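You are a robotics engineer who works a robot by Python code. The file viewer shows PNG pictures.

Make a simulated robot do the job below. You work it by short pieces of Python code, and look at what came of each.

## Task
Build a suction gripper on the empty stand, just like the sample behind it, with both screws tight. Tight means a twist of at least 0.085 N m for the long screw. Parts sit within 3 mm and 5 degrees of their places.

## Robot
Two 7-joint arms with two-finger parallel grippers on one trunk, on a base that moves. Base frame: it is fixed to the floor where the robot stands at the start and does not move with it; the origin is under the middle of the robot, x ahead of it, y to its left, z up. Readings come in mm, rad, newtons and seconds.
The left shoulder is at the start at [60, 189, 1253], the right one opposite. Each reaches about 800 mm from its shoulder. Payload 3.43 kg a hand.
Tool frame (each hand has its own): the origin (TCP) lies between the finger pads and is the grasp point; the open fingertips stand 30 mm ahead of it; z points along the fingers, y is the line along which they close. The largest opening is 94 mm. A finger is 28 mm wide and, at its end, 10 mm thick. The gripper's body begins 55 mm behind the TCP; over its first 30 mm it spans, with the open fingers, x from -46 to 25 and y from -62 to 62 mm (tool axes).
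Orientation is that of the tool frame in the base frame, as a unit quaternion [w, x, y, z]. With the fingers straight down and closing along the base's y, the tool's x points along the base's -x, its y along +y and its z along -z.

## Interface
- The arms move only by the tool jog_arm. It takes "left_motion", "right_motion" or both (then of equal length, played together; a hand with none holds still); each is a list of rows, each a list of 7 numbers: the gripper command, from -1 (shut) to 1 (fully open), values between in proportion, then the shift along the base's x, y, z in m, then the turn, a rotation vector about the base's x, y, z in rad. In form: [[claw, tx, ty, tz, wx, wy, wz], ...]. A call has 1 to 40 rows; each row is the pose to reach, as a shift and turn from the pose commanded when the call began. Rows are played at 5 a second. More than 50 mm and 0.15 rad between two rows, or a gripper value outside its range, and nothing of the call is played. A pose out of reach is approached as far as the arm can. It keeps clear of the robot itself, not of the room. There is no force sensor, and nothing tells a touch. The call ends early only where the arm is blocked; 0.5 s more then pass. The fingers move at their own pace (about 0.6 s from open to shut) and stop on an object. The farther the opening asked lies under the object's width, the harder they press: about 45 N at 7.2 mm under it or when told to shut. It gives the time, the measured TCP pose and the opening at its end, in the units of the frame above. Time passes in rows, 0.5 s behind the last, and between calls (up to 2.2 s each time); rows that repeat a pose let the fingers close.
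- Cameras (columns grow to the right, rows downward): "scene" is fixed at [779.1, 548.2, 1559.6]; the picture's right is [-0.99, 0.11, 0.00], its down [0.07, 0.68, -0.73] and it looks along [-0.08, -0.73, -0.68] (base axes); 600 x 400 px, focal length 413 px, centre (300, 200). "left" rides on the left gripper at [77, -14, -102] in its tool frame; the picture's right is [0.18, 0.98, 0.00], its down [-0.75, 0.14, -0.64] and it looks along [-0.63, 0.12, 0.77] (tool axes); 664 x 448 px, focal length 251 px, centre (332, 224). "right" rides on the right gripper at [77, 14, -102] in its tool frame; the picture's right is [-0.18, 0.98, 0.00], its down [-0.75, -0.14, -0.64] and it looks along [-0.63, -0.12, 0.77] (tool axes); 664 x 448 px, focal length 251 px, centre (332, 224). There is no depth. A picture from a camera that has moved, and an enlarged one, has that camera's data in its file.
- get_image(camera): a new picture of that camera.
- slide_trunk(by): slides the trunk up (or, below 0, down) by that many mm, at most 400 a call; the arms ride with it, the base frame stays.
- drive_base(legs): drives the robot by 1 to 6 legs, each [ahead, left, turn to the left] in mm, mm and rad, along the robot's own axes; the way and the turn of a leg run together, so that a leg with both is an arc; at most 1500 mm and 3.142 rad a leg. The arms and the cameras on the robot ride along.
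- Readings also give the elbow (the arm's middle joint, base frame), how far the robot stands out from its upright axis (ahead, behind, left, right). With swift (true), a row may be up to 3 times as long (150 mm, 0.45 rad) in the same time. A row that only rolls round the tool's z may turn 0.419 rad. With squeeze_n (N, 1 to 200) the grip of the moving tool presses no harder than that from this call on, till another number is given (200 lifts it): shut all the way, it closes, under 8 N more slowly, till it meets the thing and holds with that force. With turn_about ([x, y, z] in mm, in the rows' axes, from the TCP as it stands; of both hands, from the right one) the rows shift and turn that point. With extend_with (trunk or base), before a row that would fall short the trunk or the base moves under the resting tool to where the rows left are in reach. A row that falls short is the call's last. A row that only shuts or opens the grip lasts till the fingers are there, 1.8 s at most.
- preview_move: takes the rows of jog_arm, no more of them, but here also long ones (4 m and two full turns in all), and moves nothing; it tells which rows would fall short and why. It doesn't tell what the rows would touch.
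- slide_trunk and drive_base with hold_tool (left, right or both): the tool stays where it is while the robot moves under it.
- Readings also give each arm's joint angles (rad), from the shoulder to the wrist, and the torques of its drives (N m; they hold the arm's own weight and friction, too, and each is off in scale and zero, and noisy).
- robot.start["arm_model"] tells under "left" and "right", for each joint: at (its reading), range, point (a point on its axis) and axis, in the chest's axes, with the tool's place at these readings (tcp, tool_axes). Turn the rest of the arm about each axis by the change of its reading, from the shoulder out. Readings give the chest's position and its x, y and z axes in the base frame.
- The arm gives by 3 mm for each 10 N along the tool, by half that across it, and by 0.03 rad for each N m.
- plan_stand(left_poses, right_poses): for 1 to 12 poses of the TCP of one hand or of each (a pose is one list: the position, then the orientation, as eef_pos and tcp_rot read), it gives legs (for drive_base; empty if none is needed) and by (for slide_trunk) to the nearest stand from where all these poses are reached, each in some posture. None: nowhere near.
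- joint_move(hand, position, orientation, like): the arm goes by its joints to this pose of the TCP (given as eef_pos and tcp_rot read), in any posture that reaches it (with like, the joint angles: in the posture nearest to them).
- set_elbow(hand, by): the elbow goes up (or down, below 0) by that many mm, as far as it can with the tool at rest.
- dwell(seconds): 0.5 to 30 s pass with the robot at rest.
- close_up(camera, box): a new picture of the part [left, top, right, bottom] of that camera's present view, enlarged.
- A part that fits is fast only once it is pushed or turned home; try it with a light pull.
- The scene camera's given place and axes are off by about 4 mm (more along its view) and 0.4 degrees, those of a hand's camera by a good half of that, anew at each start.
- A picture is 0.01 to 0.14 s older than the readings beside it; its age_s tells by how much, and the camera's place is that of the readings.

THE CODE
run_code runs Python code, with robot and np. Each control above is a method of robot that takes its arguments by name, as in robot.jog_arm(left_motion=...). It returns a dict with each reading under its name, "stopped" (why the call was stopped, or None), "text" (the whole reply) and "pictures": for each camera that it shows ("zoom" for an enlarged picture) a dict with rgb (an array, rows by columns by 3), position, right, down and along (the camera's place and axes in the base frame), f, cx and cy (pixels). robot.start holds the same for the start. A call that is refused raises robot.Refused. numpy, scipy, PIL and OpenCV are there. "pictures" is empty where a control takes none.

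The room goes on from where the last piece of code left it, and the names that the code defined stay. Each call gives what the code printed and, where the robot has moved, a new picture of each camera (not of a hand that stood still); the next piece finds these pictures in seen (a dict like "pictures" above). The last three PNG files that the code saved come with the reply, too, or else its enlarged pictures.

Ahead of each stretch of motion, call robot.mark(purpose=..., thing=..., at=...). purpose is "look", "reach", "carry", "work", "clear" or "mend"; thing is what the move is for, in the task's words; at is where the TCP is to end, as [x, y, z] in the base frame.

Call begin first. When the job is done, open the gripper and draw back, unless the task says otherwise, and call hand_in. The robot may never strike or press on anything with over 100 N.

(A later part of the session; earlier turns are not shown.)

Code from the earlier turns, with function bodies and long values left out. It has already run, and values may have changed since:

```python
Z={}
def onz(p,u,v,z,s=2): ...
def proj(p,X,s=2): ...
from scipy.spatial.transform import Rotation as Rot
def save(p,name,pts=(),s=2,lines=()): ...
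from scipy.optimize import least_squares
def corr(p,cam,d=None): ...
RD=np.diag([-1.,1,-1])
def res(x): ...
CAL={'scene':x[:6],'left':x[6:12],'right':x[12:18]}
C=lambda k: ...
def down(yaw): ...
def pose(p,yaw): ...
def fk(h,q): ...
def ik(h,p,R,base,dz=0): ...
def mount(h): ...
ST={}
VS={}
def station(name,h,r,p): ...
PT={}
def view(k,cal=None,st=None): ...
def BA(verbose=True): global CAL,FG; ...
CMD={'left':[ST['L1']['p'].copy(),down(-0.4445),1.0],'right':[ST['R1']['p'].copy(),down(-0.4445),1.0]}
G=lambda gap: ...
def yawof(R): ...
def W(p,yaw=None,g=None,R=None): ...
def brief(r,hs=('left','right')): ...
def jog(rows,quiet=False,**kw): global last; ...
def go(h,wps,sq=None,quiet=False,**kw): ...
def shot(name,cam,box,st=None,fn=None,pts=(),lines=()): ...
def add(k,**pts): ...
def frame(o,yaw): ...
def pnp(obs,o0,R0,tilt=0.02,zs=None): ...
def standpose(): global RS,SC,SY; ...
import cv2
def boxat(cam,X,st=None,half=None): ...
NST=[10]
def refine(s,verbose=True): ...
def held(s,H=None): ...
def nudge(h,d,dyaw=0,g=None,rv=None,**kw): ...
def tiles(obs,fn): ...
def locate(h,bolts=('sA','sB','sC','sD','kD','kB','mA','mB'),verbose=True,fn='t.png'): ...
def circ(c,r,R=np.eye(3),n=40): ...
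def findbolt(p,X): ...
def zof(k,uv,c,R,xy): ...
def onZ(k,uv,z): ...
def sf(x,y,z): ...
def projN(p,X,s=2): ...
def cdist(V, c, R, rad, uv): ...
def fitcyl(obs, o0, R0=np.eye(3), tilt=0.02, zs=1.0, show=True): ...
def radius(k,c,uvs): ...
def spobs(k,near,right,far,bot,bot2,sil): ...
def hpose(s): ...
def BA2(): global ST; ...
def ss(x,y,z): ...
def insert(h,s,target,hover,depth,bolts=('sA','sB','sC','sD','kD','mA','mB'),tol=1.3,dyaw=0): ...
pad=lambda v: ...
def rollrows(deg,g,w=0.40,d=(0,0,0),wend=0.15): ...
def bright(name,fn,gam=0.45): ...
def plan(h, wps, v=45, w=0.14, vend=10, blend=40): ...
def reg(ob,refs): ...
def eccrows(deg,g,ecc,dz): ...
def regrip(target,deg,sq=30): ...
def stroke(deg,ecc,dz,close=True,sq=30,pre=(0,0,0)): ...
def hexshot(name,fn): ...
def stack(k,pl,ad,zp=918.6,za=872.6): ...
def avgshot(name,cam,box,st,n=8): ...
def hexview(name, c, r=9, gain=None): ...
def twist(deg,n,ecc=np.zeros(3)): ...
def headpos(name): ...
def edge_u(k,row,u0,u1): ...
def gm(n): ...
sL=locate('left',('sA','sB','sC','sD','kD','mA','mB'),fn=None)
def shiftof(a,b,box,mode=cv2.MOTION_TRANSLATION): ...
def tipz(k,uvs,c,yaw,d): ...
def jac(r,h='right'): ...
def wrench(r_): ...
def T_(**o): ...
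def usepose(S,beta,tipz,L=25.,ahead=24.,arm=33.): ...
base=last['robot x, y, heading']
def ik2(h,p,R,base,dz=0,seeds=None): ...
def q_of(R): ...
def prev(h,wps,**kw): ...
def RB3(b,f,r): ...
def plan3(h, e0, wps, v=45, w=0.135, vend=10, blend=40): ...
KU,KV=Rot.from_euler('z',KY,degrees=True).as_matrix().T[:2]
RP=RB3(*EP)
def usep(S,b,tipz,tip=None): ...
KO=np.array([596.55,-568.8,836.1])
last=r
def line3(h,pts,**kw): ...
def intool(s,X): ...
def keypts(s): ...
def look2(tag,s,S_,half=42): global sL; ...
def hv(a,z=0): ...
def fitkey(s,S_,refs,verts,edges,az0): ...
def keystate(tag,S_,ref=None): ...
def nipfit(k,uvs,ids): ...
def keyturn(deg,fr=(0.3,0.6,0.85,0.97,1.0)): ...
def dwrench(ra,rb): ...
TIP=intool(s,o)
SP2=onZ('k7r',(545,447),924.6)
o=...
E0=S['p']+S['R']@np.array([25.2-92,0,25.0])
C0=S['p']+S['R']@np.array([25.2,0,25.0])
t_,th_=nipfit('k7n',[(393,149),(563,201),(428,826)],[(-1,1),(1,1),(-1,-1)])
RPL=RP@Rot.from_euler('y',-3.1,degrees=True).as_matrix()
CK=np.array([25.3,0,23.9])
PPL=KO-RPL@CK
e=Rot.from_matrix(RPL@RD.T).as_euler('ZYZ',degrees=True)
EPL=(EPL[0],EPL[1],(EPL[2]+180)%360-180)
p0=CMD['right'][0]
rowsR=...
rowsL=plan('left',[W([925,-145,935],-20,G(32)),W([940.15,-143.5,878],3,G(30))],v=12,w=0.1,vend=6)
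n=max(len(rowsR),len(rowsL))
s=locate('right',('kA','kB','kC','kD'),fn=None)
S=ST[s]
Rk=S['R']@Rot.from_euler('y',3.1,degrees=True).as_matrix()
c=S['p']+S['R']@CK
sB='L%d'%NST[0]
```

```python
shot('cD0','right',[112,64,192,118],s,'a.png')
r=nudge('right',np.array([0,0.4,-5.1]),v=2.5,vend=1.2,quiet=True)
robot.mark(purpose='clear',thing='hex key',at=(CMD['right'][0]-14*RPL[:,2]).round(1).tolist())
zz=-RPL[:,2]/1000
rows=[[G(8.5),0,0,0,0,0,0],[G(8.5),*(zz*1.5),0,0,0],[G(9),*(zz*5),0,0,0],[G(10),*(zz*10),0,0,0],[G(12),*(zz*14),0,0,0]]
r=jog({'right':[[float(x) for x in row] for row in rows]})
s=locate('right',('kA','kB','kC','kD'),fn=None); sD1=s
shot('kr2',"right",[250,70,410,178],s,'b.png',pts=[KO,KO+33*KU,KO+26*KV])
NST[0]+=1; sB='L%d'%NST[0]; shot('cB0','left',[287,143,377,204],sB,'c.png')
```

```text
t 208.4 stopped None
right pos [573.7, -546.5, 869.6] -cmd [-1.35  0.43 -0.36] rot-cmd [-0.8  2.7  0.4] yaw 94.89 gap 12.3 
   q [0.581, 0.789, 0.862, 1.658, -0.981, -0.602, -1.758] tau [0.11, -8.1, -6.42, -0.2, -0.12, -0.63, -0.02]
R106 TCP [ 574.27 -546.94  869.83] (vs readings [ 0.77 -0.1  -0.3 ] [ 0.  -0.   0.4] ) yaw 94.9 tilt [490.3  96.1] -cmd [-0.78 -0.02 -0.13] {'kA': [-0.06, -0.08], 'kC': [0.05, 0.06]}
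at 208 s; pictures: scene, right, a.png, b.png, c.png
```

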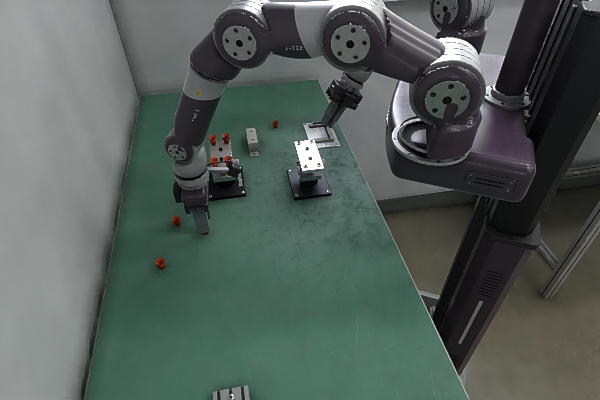

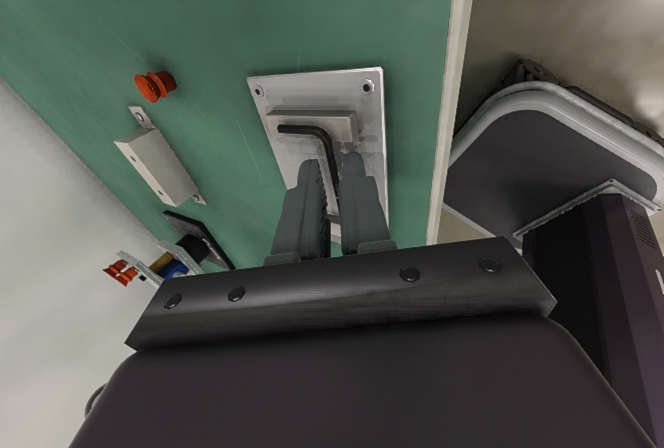

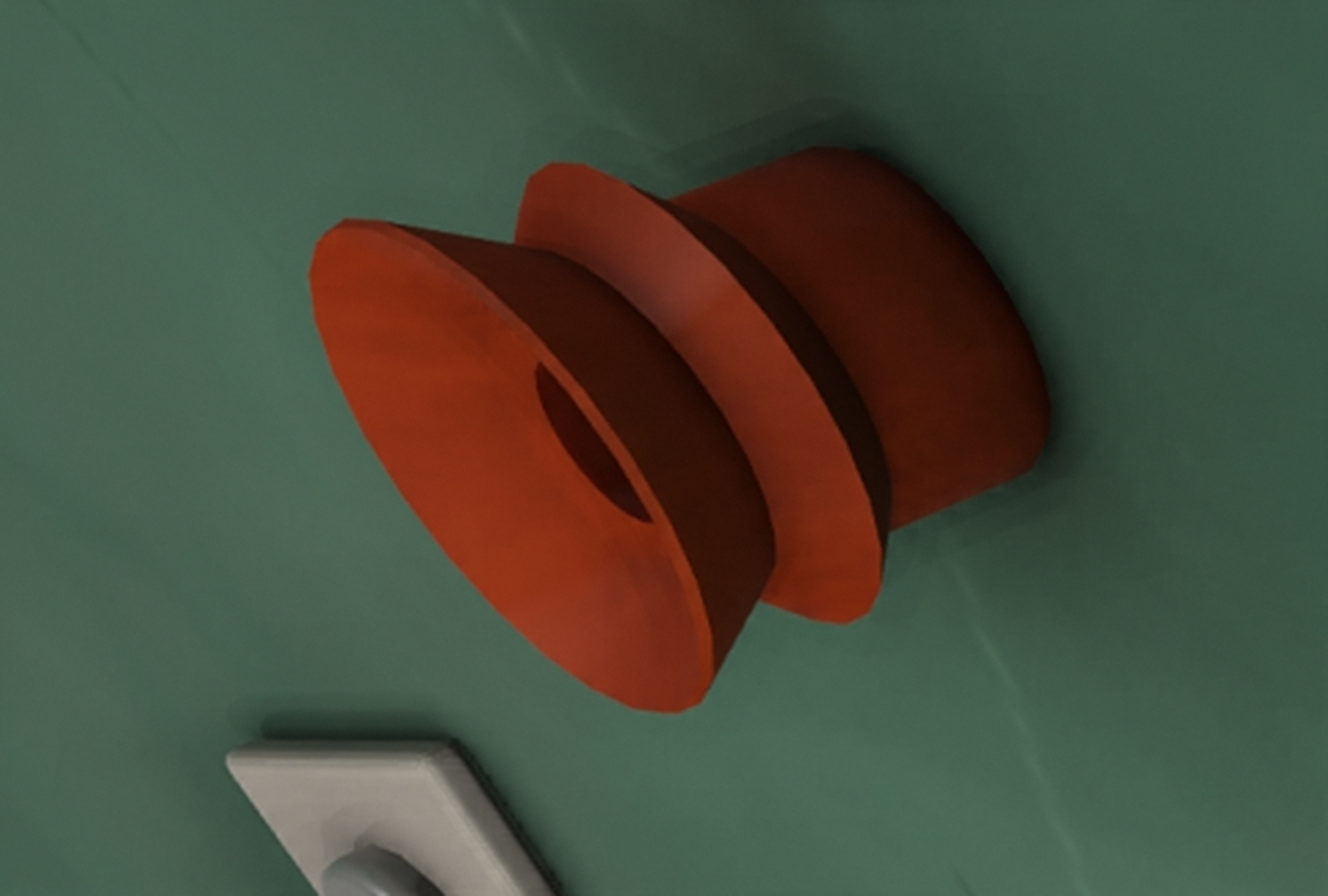

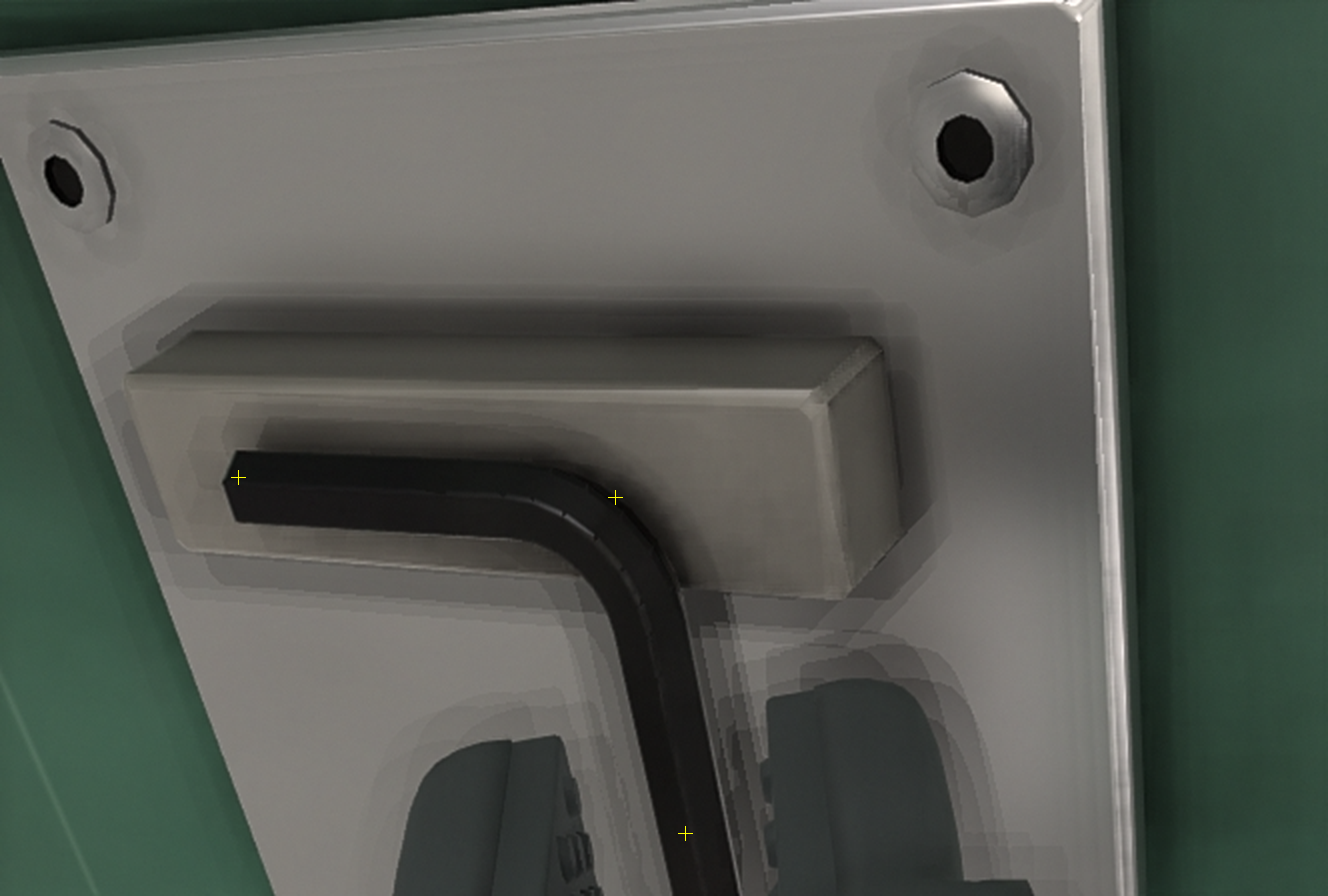

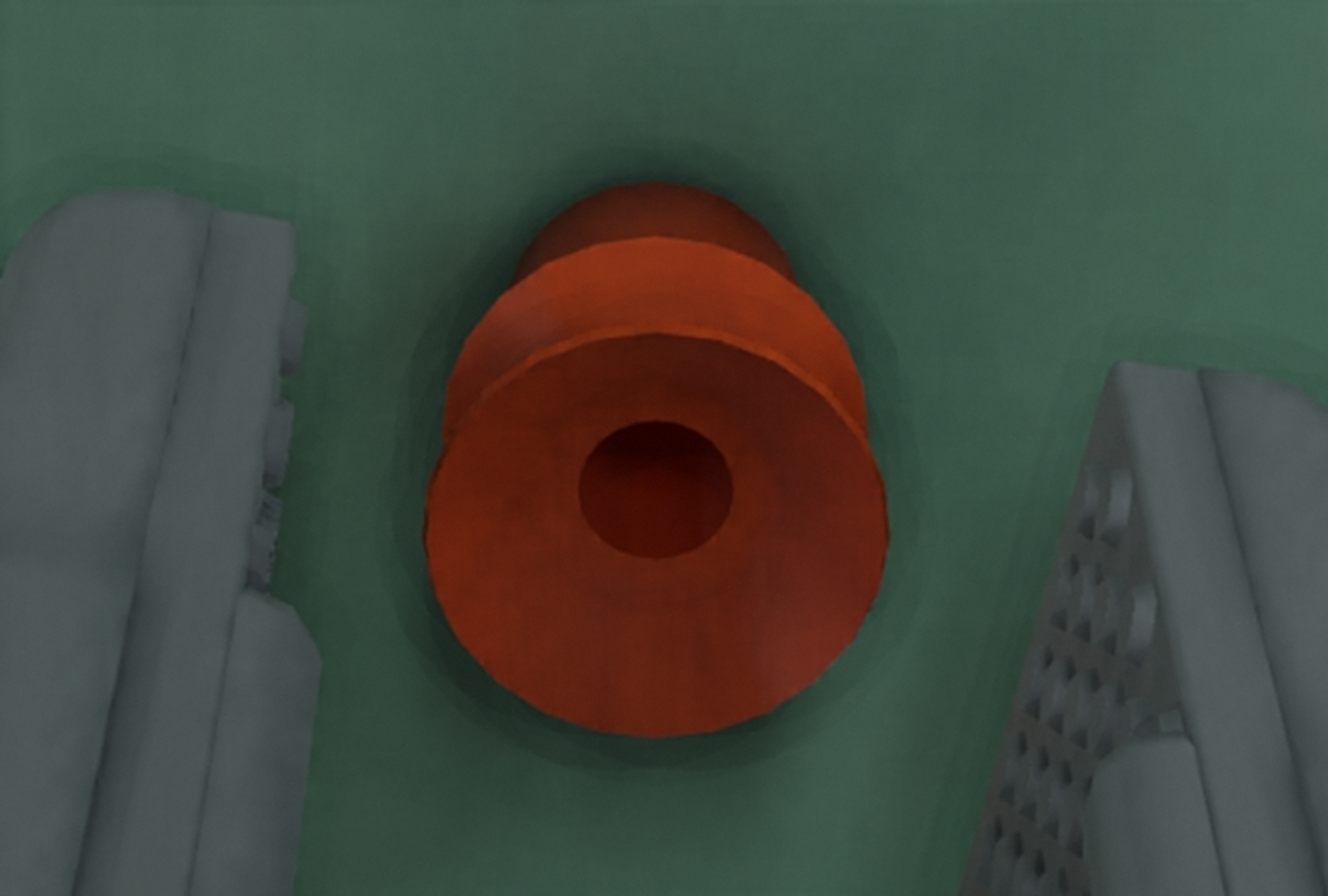

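```python
obsD={'lip':[(345,219),(310,272),(385,465),(520,630),(660,712),(713,655),(640,475),(480,278)],'ridge':[(555,163),(527,185),(660,203),(800,355),(881,550),(850,623)],'base':[(830,147),(960,228),(1048,390),(1040,455)],'bore':[(535,372),(580,465),(648,521)]}
obsB={'lip':[(425,530),(470,660),(656,738),(850,650),(889,530),(800,368),(656,326),(510,370)],'ridge':[(447,400),(510,290),(656,237),(800,290),(864,400)],'base':[(545,228),(656,182),(775,240)],'bore':[(579,490),(656,421),(734,490),(656,558)]}
def f(x):
    m={'lip':(x[4],x[5]),'ridge':(x[6],x[7]),'base':(0.4,x[8]),'bore':(x[9],x[10])}; r=[]
    for k,c,ob in (('cD0',x[:2],obsD),('cB0',x[2:4],obsB)):
        V=view(k)
        for n,L in ob.items():
            for uv in L: r.append(cdist(V,np.r_[c,820.5+m[n][0]],np.eye(3),m[n][1],uv))
    return np.array(r)
x=least_squares(f,np.array([746,-583,940,-143,21.5,10,12,9.5,7,17,3.3])); print(x.x,np.abs(x.fun).max())
CUP={'lip':tuple(x.x[4:6]),'ridge':tuple(x.x[6:8]),'base':(0.4,x.x[8]),'bore':tuple(x.x[9:11])}
cD=x.x[:2].copy(); cB=x.x[2:4].copy(); print(ST[sB]['p'],CMD['left'][0],'cup B in tool',intool(sB,np.r_[cB,820.5]))
```

```text
[ 744.34 -583.14  939.97 -143.49   21.17    9.92   11.97    9.35    6.64   16.97    3.35] 5.296478791437239
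[ 939.2  -143.97  877.63] [ 940.15 -143.5   878.  ] cup B in tool [-1.    0.28 57.13]
at 208 s; pictures: none, as the robot has not moved
```

```python
p0=CMD['right'][0]
def try_(wps,**kw):
    rows=plan3('right',EPL,wps,**kw); t=robot.preview_move(right_motion=rows)['text']; print(len(rows),t); return rows
PD=np.r_[cD,878.]
rowsD=try_([(p0+[0,0,35],(8,27,78),G(14)),([700,-578,912],(-10,6,25),G(28)),(PD,(-20,0,23),G(30))],vend=7,blend=25)
q1,e,m=ik2('right',PD,down(np.radians(3)),base,seeds=[[0.1,0.9,0.5,1.6,0,0.2,-0.6]]); print(q1,e)
# where the wrist goes along these rows
q=np.array(last['right_joint angles'])
for row in rowsD[::2]:
    q,e,m=ik2('right',p0+1000*np.array(row[1:4]),Rot.from_rotvec(row[4:]).as_matrix()@CMD['right'][1],base,seeds=[q]); print(q.round(2),round(e,2))
```

```text
16 right hand would fall short: row 13, 14, 15, 16 (row 13: joint 5 at its end (1 is at the shoulder); short by 18.0 mm and 0.105 rad; another posture of the arm reaches the last pose; with extend_with the robot looks for a place from which the rows are in reach)
[ 0.09  1.23  0.16  1.27  0.    0.49 -0.59] 7.648979001829542e-06
[ 0.57  0.67  0.99  1.59 -1.04 -0.56 -1.63] 0.0
[ 0.5   0.61  0.91  1.69 -0.95 -0.48 -1.41] 0.0
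[ 0.39  0.65  0.8   1.7  -0.88 -0.37 -1.11] 0.0
[ 0.3   0.72  0.65  1.7  -0.91 -0.25 -0.74] 0.0
[ 0.24  0.88  0.37  1.77 -1.13 -0.14 -0.2 ] 0.0
[ 0.18  1.09  0.    1.84 -2.37 -0.1   1.33] 0.0
[ 0.15  1.28 -0.22  1.76 -2.86 -0.24  2.09] 9.38
[ 0.14  1.37 -0.22  1.59 -2.86 -0.36  2.23] 21.17
at 208 s; pictures: scene
```

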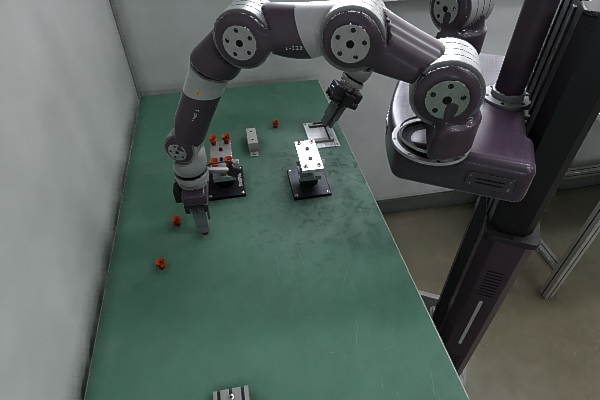

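```python
rowsD=try_([(p0+[5,0,35],(-4,26,86),G(14)),([640,-562,915],(-35,19,80),G(22)),([728,-580,905],(-31.3,3,42),G(30)),(PD,(-30.6,0,33.6),G(30))],vend=7,blend=25)
q=np.array(last['right_joint angles'])
for row in rowsD[::2]+rowsD[-1:]:
    P_=p0+1000*np.array(row[1:4]); q,e,m=ik2('right',P_,Rot.from_rotvec(row[4:]).as_matrix()@CMD['right'][1],base,seeds=[q]); print(P_.round(0),q.round(2),round(e,2))
```

```text
16 every row is in reach
[ 576. -547.  877.] [ 0.57  0.68  1.    1.58 -0.98 -0.57 -1.68] 0.0
[ 584. -548.  901.] [ 0.46  0.58  0.96  1.71 -0.69 -0.53 -1.65] 0.0
[ 606. -553.  909.] [ 0.33  0.58  0.89  1.74 -0.42 -0.46 -1.52] 0.0
[ 630. -559.  913.] [ 0.23  0.62  0.79  1.72 -0.18 -0.34 -1.39] 0.0
[ 660. -566.  913.] [ 0.17  0.72  0.64  1.66 -0.03 -0.15 -1.23] 0.0
[ 694. -573.  909.] [ 0.13  0.93  0.35  1.62  0.01  0.09 -1.01] 0.0
[ 726. -580.  901.] [ 0.11  1.08  0.22  1.44  0.    0.35 -0.75] 0.0
[ 742. -583.  882.] [ 0.09  1.21  0.17  1.29  0.    0.47 -0.61] 0.0
[ 744. -583.  878.] [ 0.09  1.23  0.16  1.27  0.    0.49 -0.59] 0.0
at 208 s; pictures: scene
```

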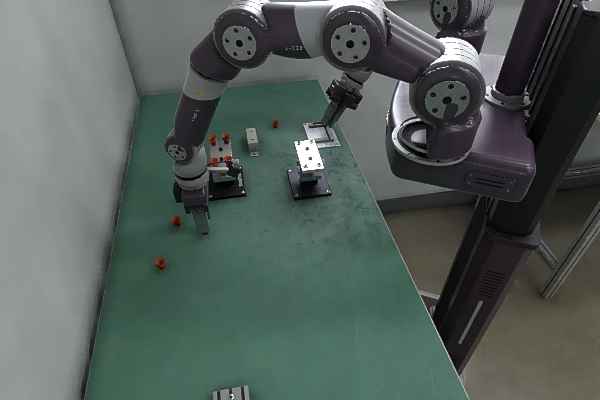

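```python
robot.mark(purpose='reach',thing='first suction cup',at=[*cD.round(1).tolist(),858])
r=jog({'right':rowsD})
from scipy.ndimage import map_coordinates, gaussian_filter
def fitcup(k,o0,R0=np.eye(3),free=(0,1),fn=None,arcs=None,iters=(14,8,4,3),tilt=0.05):
    V=view(k); rgb=np.float32(V['rgb']); im=gaussian_filter(rgb[...,0]-0.7*rgb[...,1],0.8); x=np.zeros(5)
    a0=np.arctan2(*(V['position']-o0)[1::-1])
    arcs=arcs or {'lip':[(-35,35),(140,220)],'ridge':[(-38,38)],'base':[(-40,40)],'bore':[(0,350)]}
    def pts(x,n,A,dr=0):
        R=Rot.from_rotvec([x[3],x[4],0]).as_matrix()@R0; z,r_=CUP[n]; A=np.radians(A)+a0
        return projN(V,o0+x[:3]+np.column_stack([(r_+dr)*np.cos(A),(r_+dr)*np.sin(A),np.full(len(A),z)])@R.T,1)
    for w in iters:
        ob=[]
        for n,L in arcs.items():
            for lo,hi in L:
                A=np.linspace(lo,hi,14); P=pts(x,n,A); T=pts(x,n,A+1)-P; N=np.column_stack([T[:,1],-T[:,0]]); N/=np.linalg.norm(N,axis=1)[:,None]
                t=np.arange(-w,w+.01,.25); prof=map_coordinates(im,[(P[:,1,None]+N[:,1,None]*t)-.5,(P[:,0,None]+N[:,0,None]*t)-.5],order=1,mode='nearest')
                g=np.abs(np.gradient(prof,axis=1)); ob.append((n,A,N,P+N*t[g.argmax(1)][:,None]))
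        def f(y):
            xx=x.copy(); xx[list(free)]=y; return np.r_[np.concatenate([np.sum((pts(xx,n,A)-Q)*N,1) for n,A,N,Q in ob]),xx[3:]/tilt,xx[2]/0.3]
        sol=least_squares(f,x[list(free)],loss='soft_l1',f_scale=0.7,x_scale=np.array([1,1,1,.05,.05])[list(free)]); x[list(free)]=sol.x
    R=Rot.from_rotvec([x[3],x[4],0]).as_matrix()@R0; o=o0+x[:3]
    print('cup',o,'axis mrad',(1000*R[:2,2]).round(0),'med res px',np.median(np.abs(sol.fun[:-3])).round(2))
    if fn: save(V,fn,lines=[circ(o+R[:,2]*z,r_,R) for z,r_ in CUP.values()])
    return o,R
def cupshot(h,k,c,s=None,half=45):
    if s is None: NST[0]+=1; s=h[0].upper()+str(NST[0]); p=robot.get_image(camera=h)['pictures'][h]; station(s,h,last,p); ST[s]['R']=Rot.from_matrix([ST[s]['R1'],ST[s]['R2']]).mean().as_matrix()
    Z['_t']=robot.get_image(camera=h)['pictures'][h]; VS['_t']=s; u,v=proj(view('_t'),np.array(c)+[0,0,12],1); hv_=round(half*.675)
    avgshot(k,h,[int(u-half),int(v-hv_),int(u+half),int(v+hv_)],s,2); Z[k]['rgb']=Z[k]['rgb'].astype('uint8'); return s
def blobguess(k,z=820.5):
    rgb=np.float32(Z[k]['rgb']); m=((rgb[...,0]>1.6*rgb[...,1]+6)).astype('uint8'); n,lab,st,cen=cv2.connectedComponentsWithStats(m); i=1+np.argmax(st[1:,4]); return np.r_[onZ(k,2*(cen[i]+.5),z+14.5)[:2],z]
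s=cupshot('right','cD1',np.r_[cD,820.5]); o,R_=fitcup('cD1',blobguess('cD1'),fn='a.png'); print('in tool',intool(s,o),ST[s]['p'])
o2,_=fitcup('cB0',blobguess('cB0')); print(cB)
```

```text
t 212.5 stopped None
right pos [745.6, -583.4, 877.1] -cmd [ 1.26 -0.26 -0.9 ] rot-cmd [-2.2  5.9 -0.4] yaw 2.98 gap 29.3 
   q [0.084, 1.091, 0.456, 1.059, -0.009, 0.534, -0.574] tau [0.44, -11.09, -9.71, -2.94, 0.0, -0.01, -0.05]
cup [ 745.95 -583.12  820.5 ] axis mrad [0. 0.] med res px 0.41
in tool [-1.23  0.12 56.68] [ 745.   -583.16  877.18]
cup [ 939.98 -143.51  820.5 ] axis mrad [0. 0.] med res px 0.44
[ 939.97 -143.49]
at 213 s; pictures: scene, right, a.png
```

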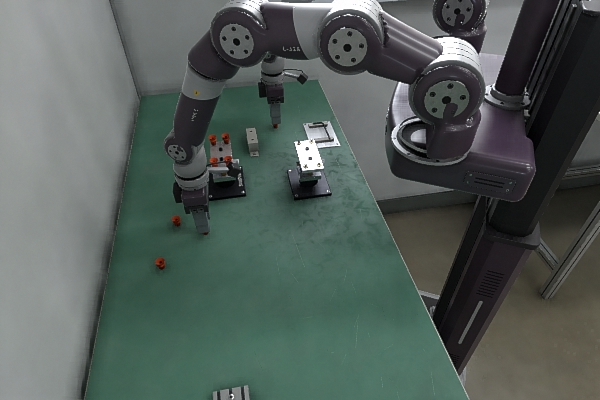

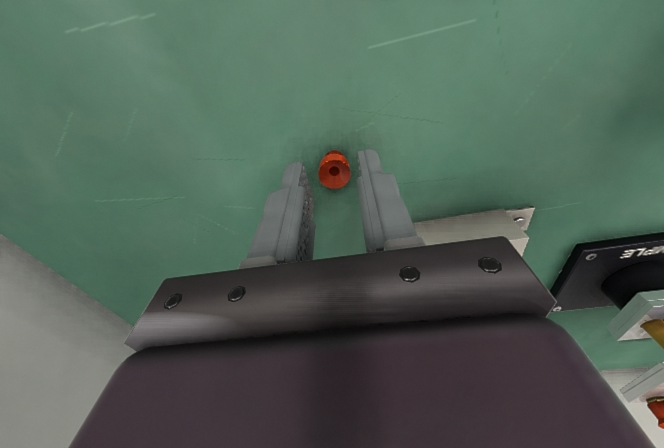

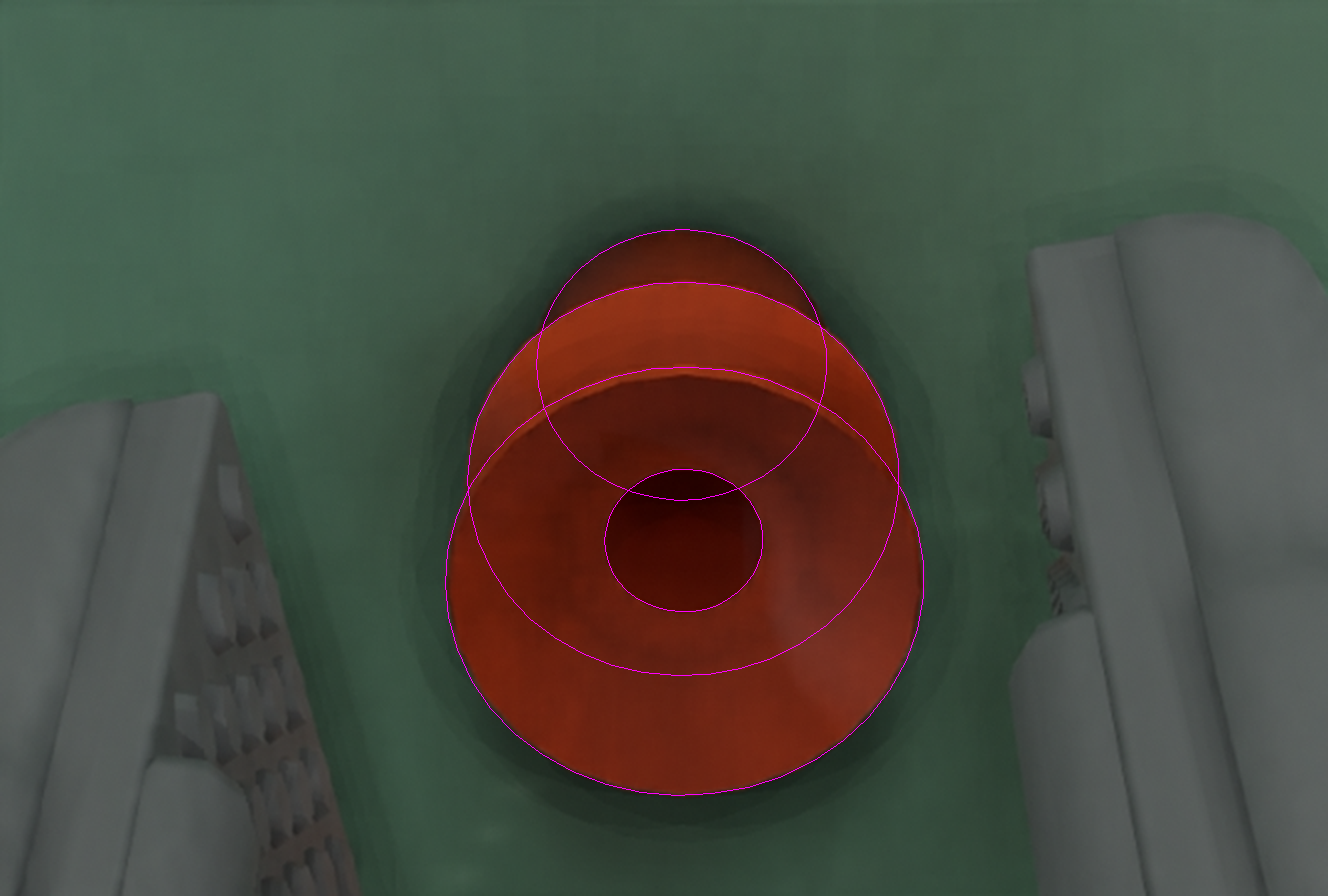

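```python
def grabcup(h,s,o,sq=40):
    d=np.r_[o[:2],858.0]-ST[s]['p']; d[2]-=0.2
    rows=plan(h,[W(CMD[h][0]+d,g=G(26))],v=8,vend=4); rows.append([-1.0]+rows[-1][1:])
    r=jog({h:rows},squeeze_n=sq); return r
r=grabcup('right',s,o)
s=cupshot('right','cD2',o); o,R_=fitcup('cD2',np.r_[(ST[s]['p']+ST[s]['R']@[0,0,37])[:2],820.5],free=(0,1,3,4),fn='a.png'); print('in tool',intool(s,o),ST[s]['p'])
HC={'right':(intool(s,o),ST[s]['R'].T@R_)}
```

```text
t 214.5 stopped None
right pos [744.7, -583.1, 858.9] -cmd [-0.59 -0.    0.28] rot-cmd [-2.  -0.1  1.6] yaw 3.09 gap 17.4 
   q [0.087, 1.15, 0.449, 1.018, -0.005, 0.524, -0.581] tau [0.45, -11.03, -9.65, -2.97, -0.07, -0.02, -0.05]
cup [ 744.73 -582.8   820.5 ] axis mrad [ 18. -58.] med res px 2.16
in tool [ 0.06  0.76 38.89] [ 744.84 -583.46  859.39]
at 215 s; pictures: scene, right, a.png
```

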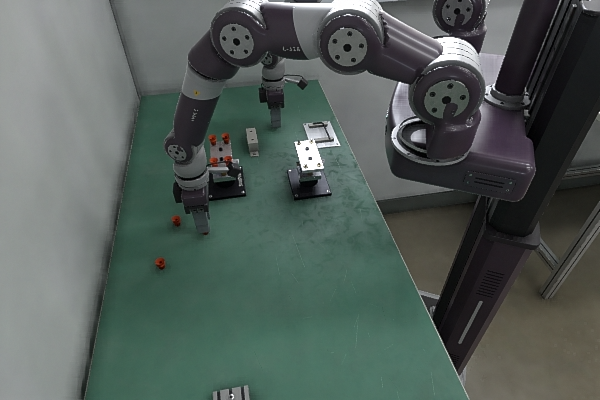

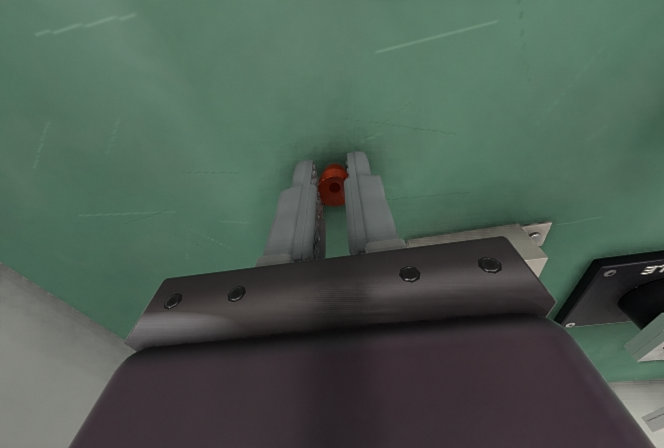

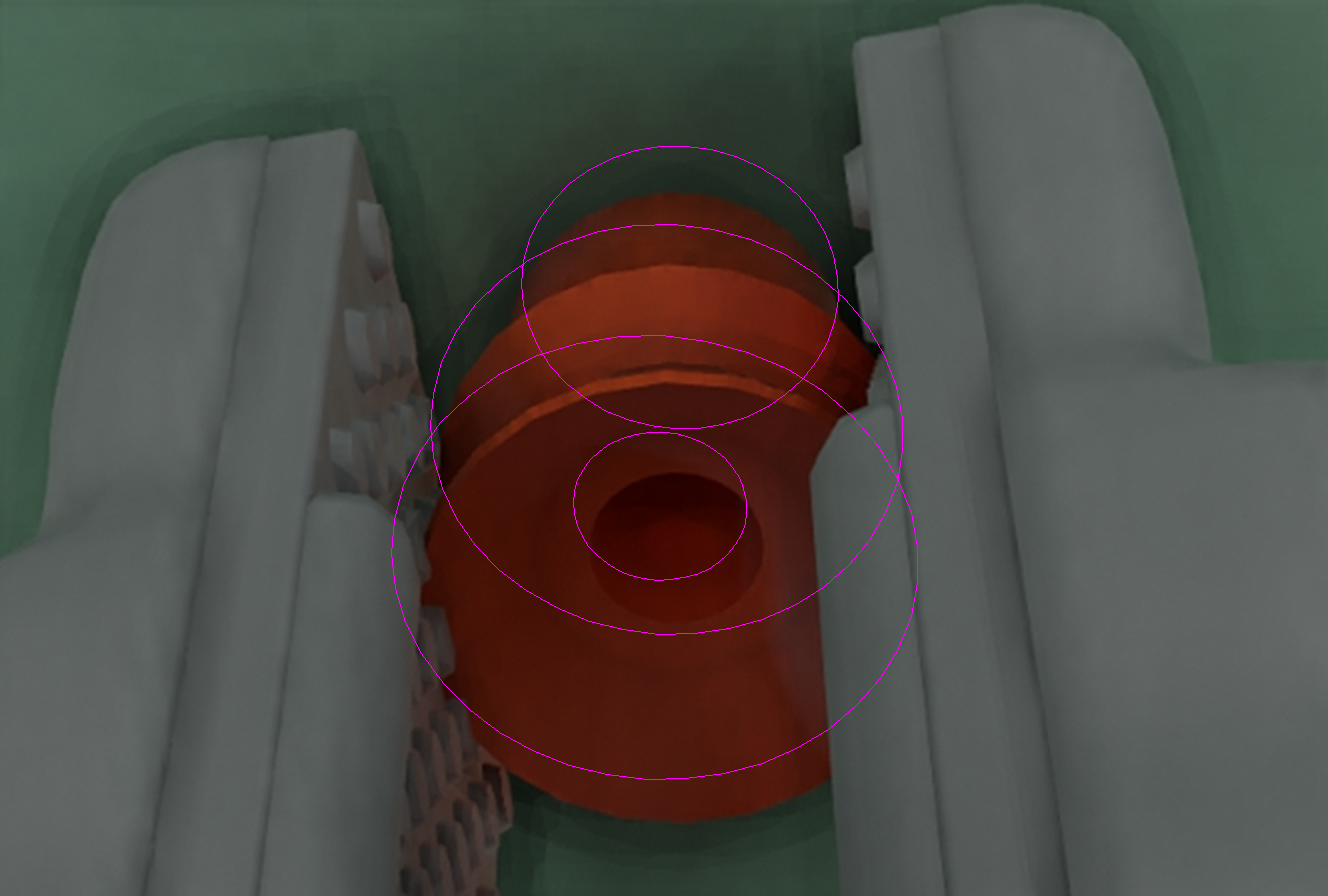

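```python
def coarse(k,o0,ax,rng=np.arange(-4,4.01,.15),R0=np.eye(3)):
    V=view(k); rgb=np.float32(V['rgb']); im=gaussian_filter(rgb[...,0]-0.7*rgb[...,1],1.5); gy,gx=np.gradient(im); g=np.hypot(gx,gy); a0=np.arctan2(*(V['position']-o0)[1::-1]); sc=[]
    P=np.vstack([np.column_stack([CUP[n][1]*np.cos(A+a0),CUP[n][1]*np.sin(A+a0),np.full(len(A),CUP[n][0])]) for n,A in (('lip',np.radians(np.linspace(150,210,12))),('ridge',np.radians(np.linspace(-30,30,12))),('base',np.radians(np.linspace(-30,30,12))),('bore',np.radians(np.linspace(0,330,12))))])@R0.T
    for t in rng: U=projN(V,o0+ax*t+P,1); sc.append(np.sqrt(map_coordinates(g,[U[:,1]-.5,U[:,0]-.5],order=1,mode='nearest')).mean())
    return o0+ax*rng[int(np.argmax(sc))]
def heldcup(h,k,s,zt,fn='a.png'):
    S=ST[s]; R0=S['R']@np.diag([-1,1,-1.]); o0=coarse(k,S['p']+S['R']@[0,0,zt],S['R'][:,0],R0=R0)
    o,R_=fitcup(k,o0,R0,free=(0,1,3,4),fn=fn,iters=(6,4,3),arcs={'lip':[(150,205)],'ridge':[(-38,38)],'base':[(-40,40)],'bore':[(0,350)]}); HC[h]=(intool(s,o),S['R'].T@R_); print('in tool',HC[h][0],'axis in tool',(1000*HC[h][1][:2,2]).round(0)); return o,R_
o,R_=heldcup('right','cD2',s,38.4)
def nip(ix,iy,t=None,th=None):
    t=t_ if t is None else t; th=th_ if th is None else th
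    xy=np.array([[np.cos(th),-np.sin(th)],[np.sin(th),np.cos(th)]])@[17*ix,49.55*iy]+t; return ss(*xy,929.7)
t_,th_=np.array([-0.2,0.3]),np.radians(-1.3); print([nip(i,j) for i in (-1,1) for j in (-1,1)])
```

```text
cup [ 746.59 -583.29  820.99] axis mrad [ 1. -3.] med res px 0.5
in tool [-1.77  0.18 38.4 ] axis in tool [-0. -6.]
[array([ 659.77, -346.88,  929.7 ]), array([ 653.75, -247.96,  929.7 ]), array([ 693.71, -344.81,  929.7 ]), array([ 687.68, -245.9 ,  929.7 ])]
at 215 s; pictures: a.png
```

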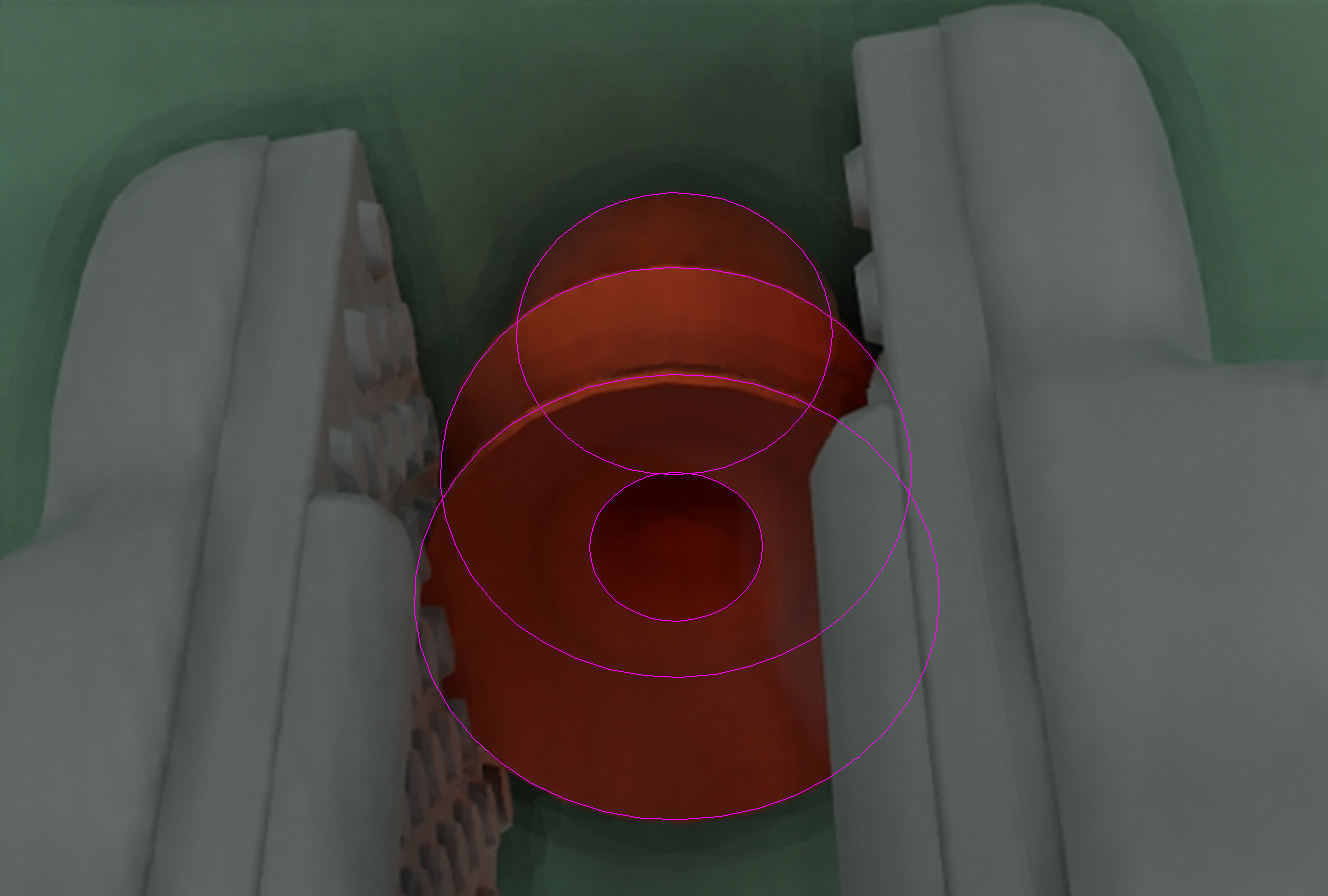

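```python
def cuppose(h,N,hgt,yaw=3.5):
    R=down(np.radians(yaw)); return N+[0,0,hgt]-R@HC[h][0]
N=nip(-1,-1); pH=cuppose('right',N,15); p0=CMD['right'][0]
robot.mark(purpose='carry',thing='first suction cup',at=(pH-[0,0,22]).round(1).tolist())
r=go('right',[W(p0+[0,0,60],g=-1),W([690,-440,1000],3.5),W(pH+[0,-2,16]),W(pH)],vend=6,blend=40)
ALLB=('sA','sB','sC','sD','kD','kB','mA','mB')
s=locate('right',ALLB,fn=None); cupshot('right','cD3',ST[s]['p']+ST[s]['R']@HC['right'][0]-[0,0,12],s,half=55)
o,R_=heldcup('right','cD3',s,38.4,fn=None); save(view('cD3'),'a.png',pts=[N],lines=[circ(o+R_[:,2]*z,r_,R_) for z,r_ in CUP.values()])
shot('cD3s','scene',[290,122,345,159],None,'b.png',pts=[N,o],lines=[circ(o+R_[:,2]*z,r_,R_) for z,r_ in CUP.values()])
```

```text
t 217.2 stopped None
right pos [659.4, -348.0, 985.0] -cmd [ 1.38 -0.83  1.9 ] rot-cmd [-2.1  3.9 -3.1] yaw 3.32 gap 17.4 
   q [-0.44, 0.384, 0.73, 1.772, -0.005, 0.258, -0.061] tau [-0.3, -7.64, -7.93, -1.14, -0.06, -0.11, -0.01]
R110 TCP [ 659.81 -347.48  984.24] (vs readings [ 0.11  0.17 -0.31] [-0.1  0.2  0.9] ) yaw 3.42 tilt [-4.1 -1.6] -cmd [ 1.79 -0.31  1.14] {'sA': [0.06, -0.03], 'sB': [-0.02, -0.01], 'kD': [0.12, -0.06], 'kB': [-0.11, 0.08]}
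cup [ 661.45 -347.26  945.83] axis mrad [ 1. -4.] med res px 0.3
in tool [-1.81  0.18 38.4 ] axis in tool [ 3. -6.]
at 217 s; pictures: scene, right, a.png, b.png
```

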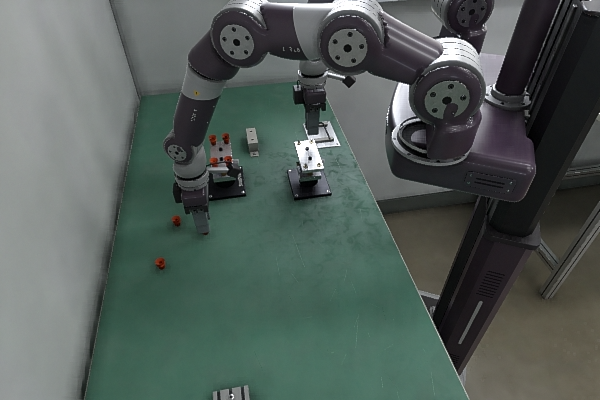

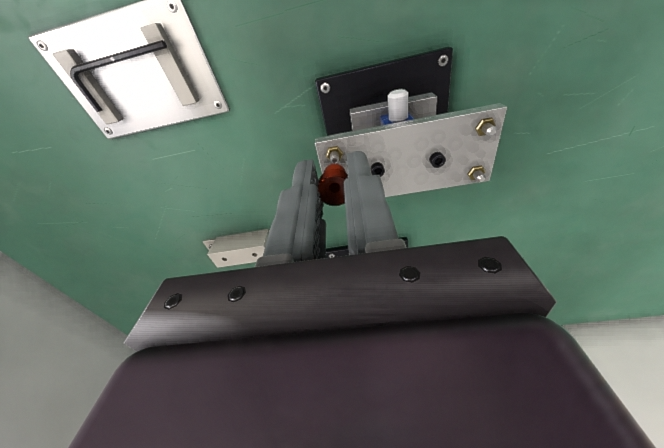

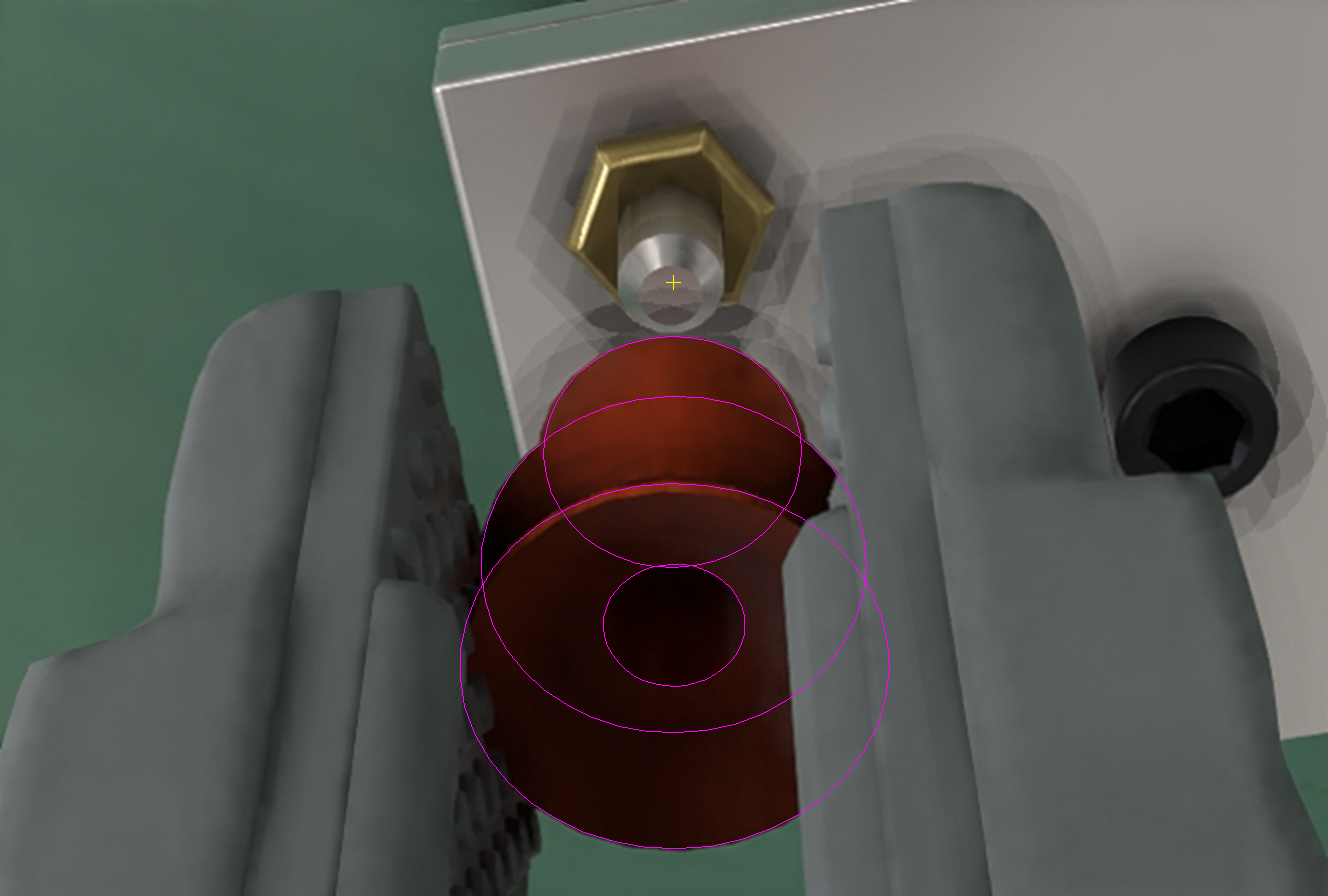

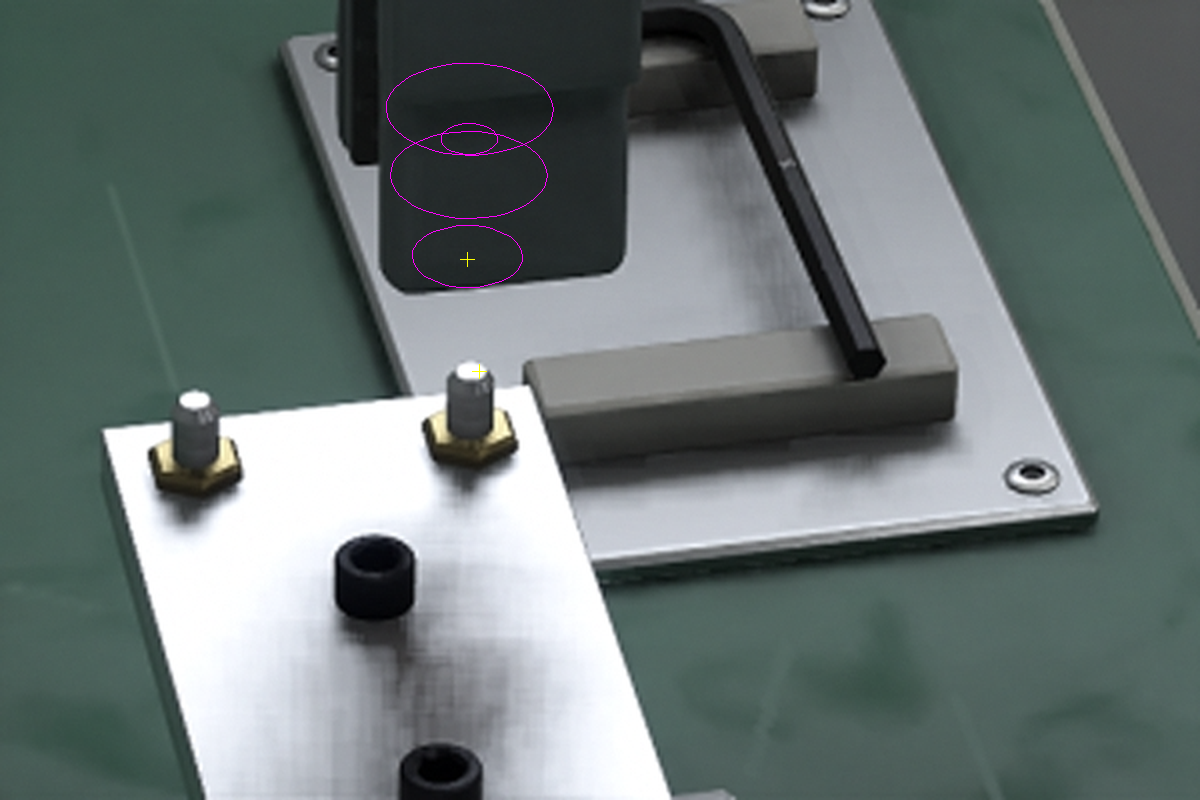

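```python
N=onZ('cD3',(671,294),929.7); print('nipple',N,'cup-nipple',o-N); NIP={(-1,-1):N}
def lowercup(h,o,N,depth,v=4):
    p=CMD[h][0].copy(); e=N-o; ee=np.r_[e[:2],0]
    return go(h,[W(p+ee+[0,0,e[2]+5]),W(p+ee+[0,0,e[2]-depth])],v=v,vend=1.5,blend=1)
def cupstate(h,k,N,zt=38.4,sc=True):
    s=locate(h,ALLB,fn=None,verbose=False); S=ST[s]; cupshot(h,k,S['p']+S['R']@HC[h][0]-[0,0,12],s,half=55)
    o,R_=heldcup(h,k,s,zt,fn=None); print('TCP',S['p'],'-cmd',S['p']-CMD[h][0],'cup-nipple',o-N,'cup top',round(o[2]+21.2,2),'tau',last[h+'_joint torques'])
    V=dict(view(k)); V['rgb']=(255*(V['rgb']/255.)**0.6).astype('uint8'); save(V,'a.png',lines=[circ(o+R_[:,2]*z,r_,R_) for z,r_ in CUP.values()])
    if sc: shot(k+'s','scene',[270,128,350,195],None,'b.png',pts=[ss(*(np.array([[np.cos(th_),-np.sin(th_)],[np.sin(th_),np.cos(th_)]])@[26.75*i,61.68*j]+t_),918.6) for i in (-1,1) for j in (-1,1)])
    return s,o
shot('ref_s','scene',[270,128,350,195]); 
r=lowercup('right',o,N,3.0); rE=r
s,o=cupstate('right','cD4',N)
```

```text
nipple [ 660.46 -347.1   929.7 ] cup-nipple [ 0.99 -0.16 16.13]
t 218.7 stopped None
right pos [658.0, -346.1, 965.8] -cmd [0.98 0.91 1.83] rot-cmd [-2.1  1.9 -1.1] yaw 3.44 gap 17.4 
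   q [-0.443, 0.431, 0.752, 1.747, -0.014, 0.213, -0.049] tau [-0.36, -6.48, -6.62, -1.24, 0.02, -0.02, -0.04]
cup [ 658.77 -346.87  930.91] axis mrad [5. 1.] med res px 0.42
in tool [-1.75  0.12 38.4 ] axis in tool [-2. -4.]
TCP [ 657.13 -346.92  969.31] -cmd [0.1  0.09 5.34] cup-nipple [-1.69  0.23  1.21] cup top 952.11 tau [-0.36, -6.48, -6.62, -1.24, 0.02, -0.02, -0.04]
at 219 s; pictures: scene, right, a.png, b.png
```

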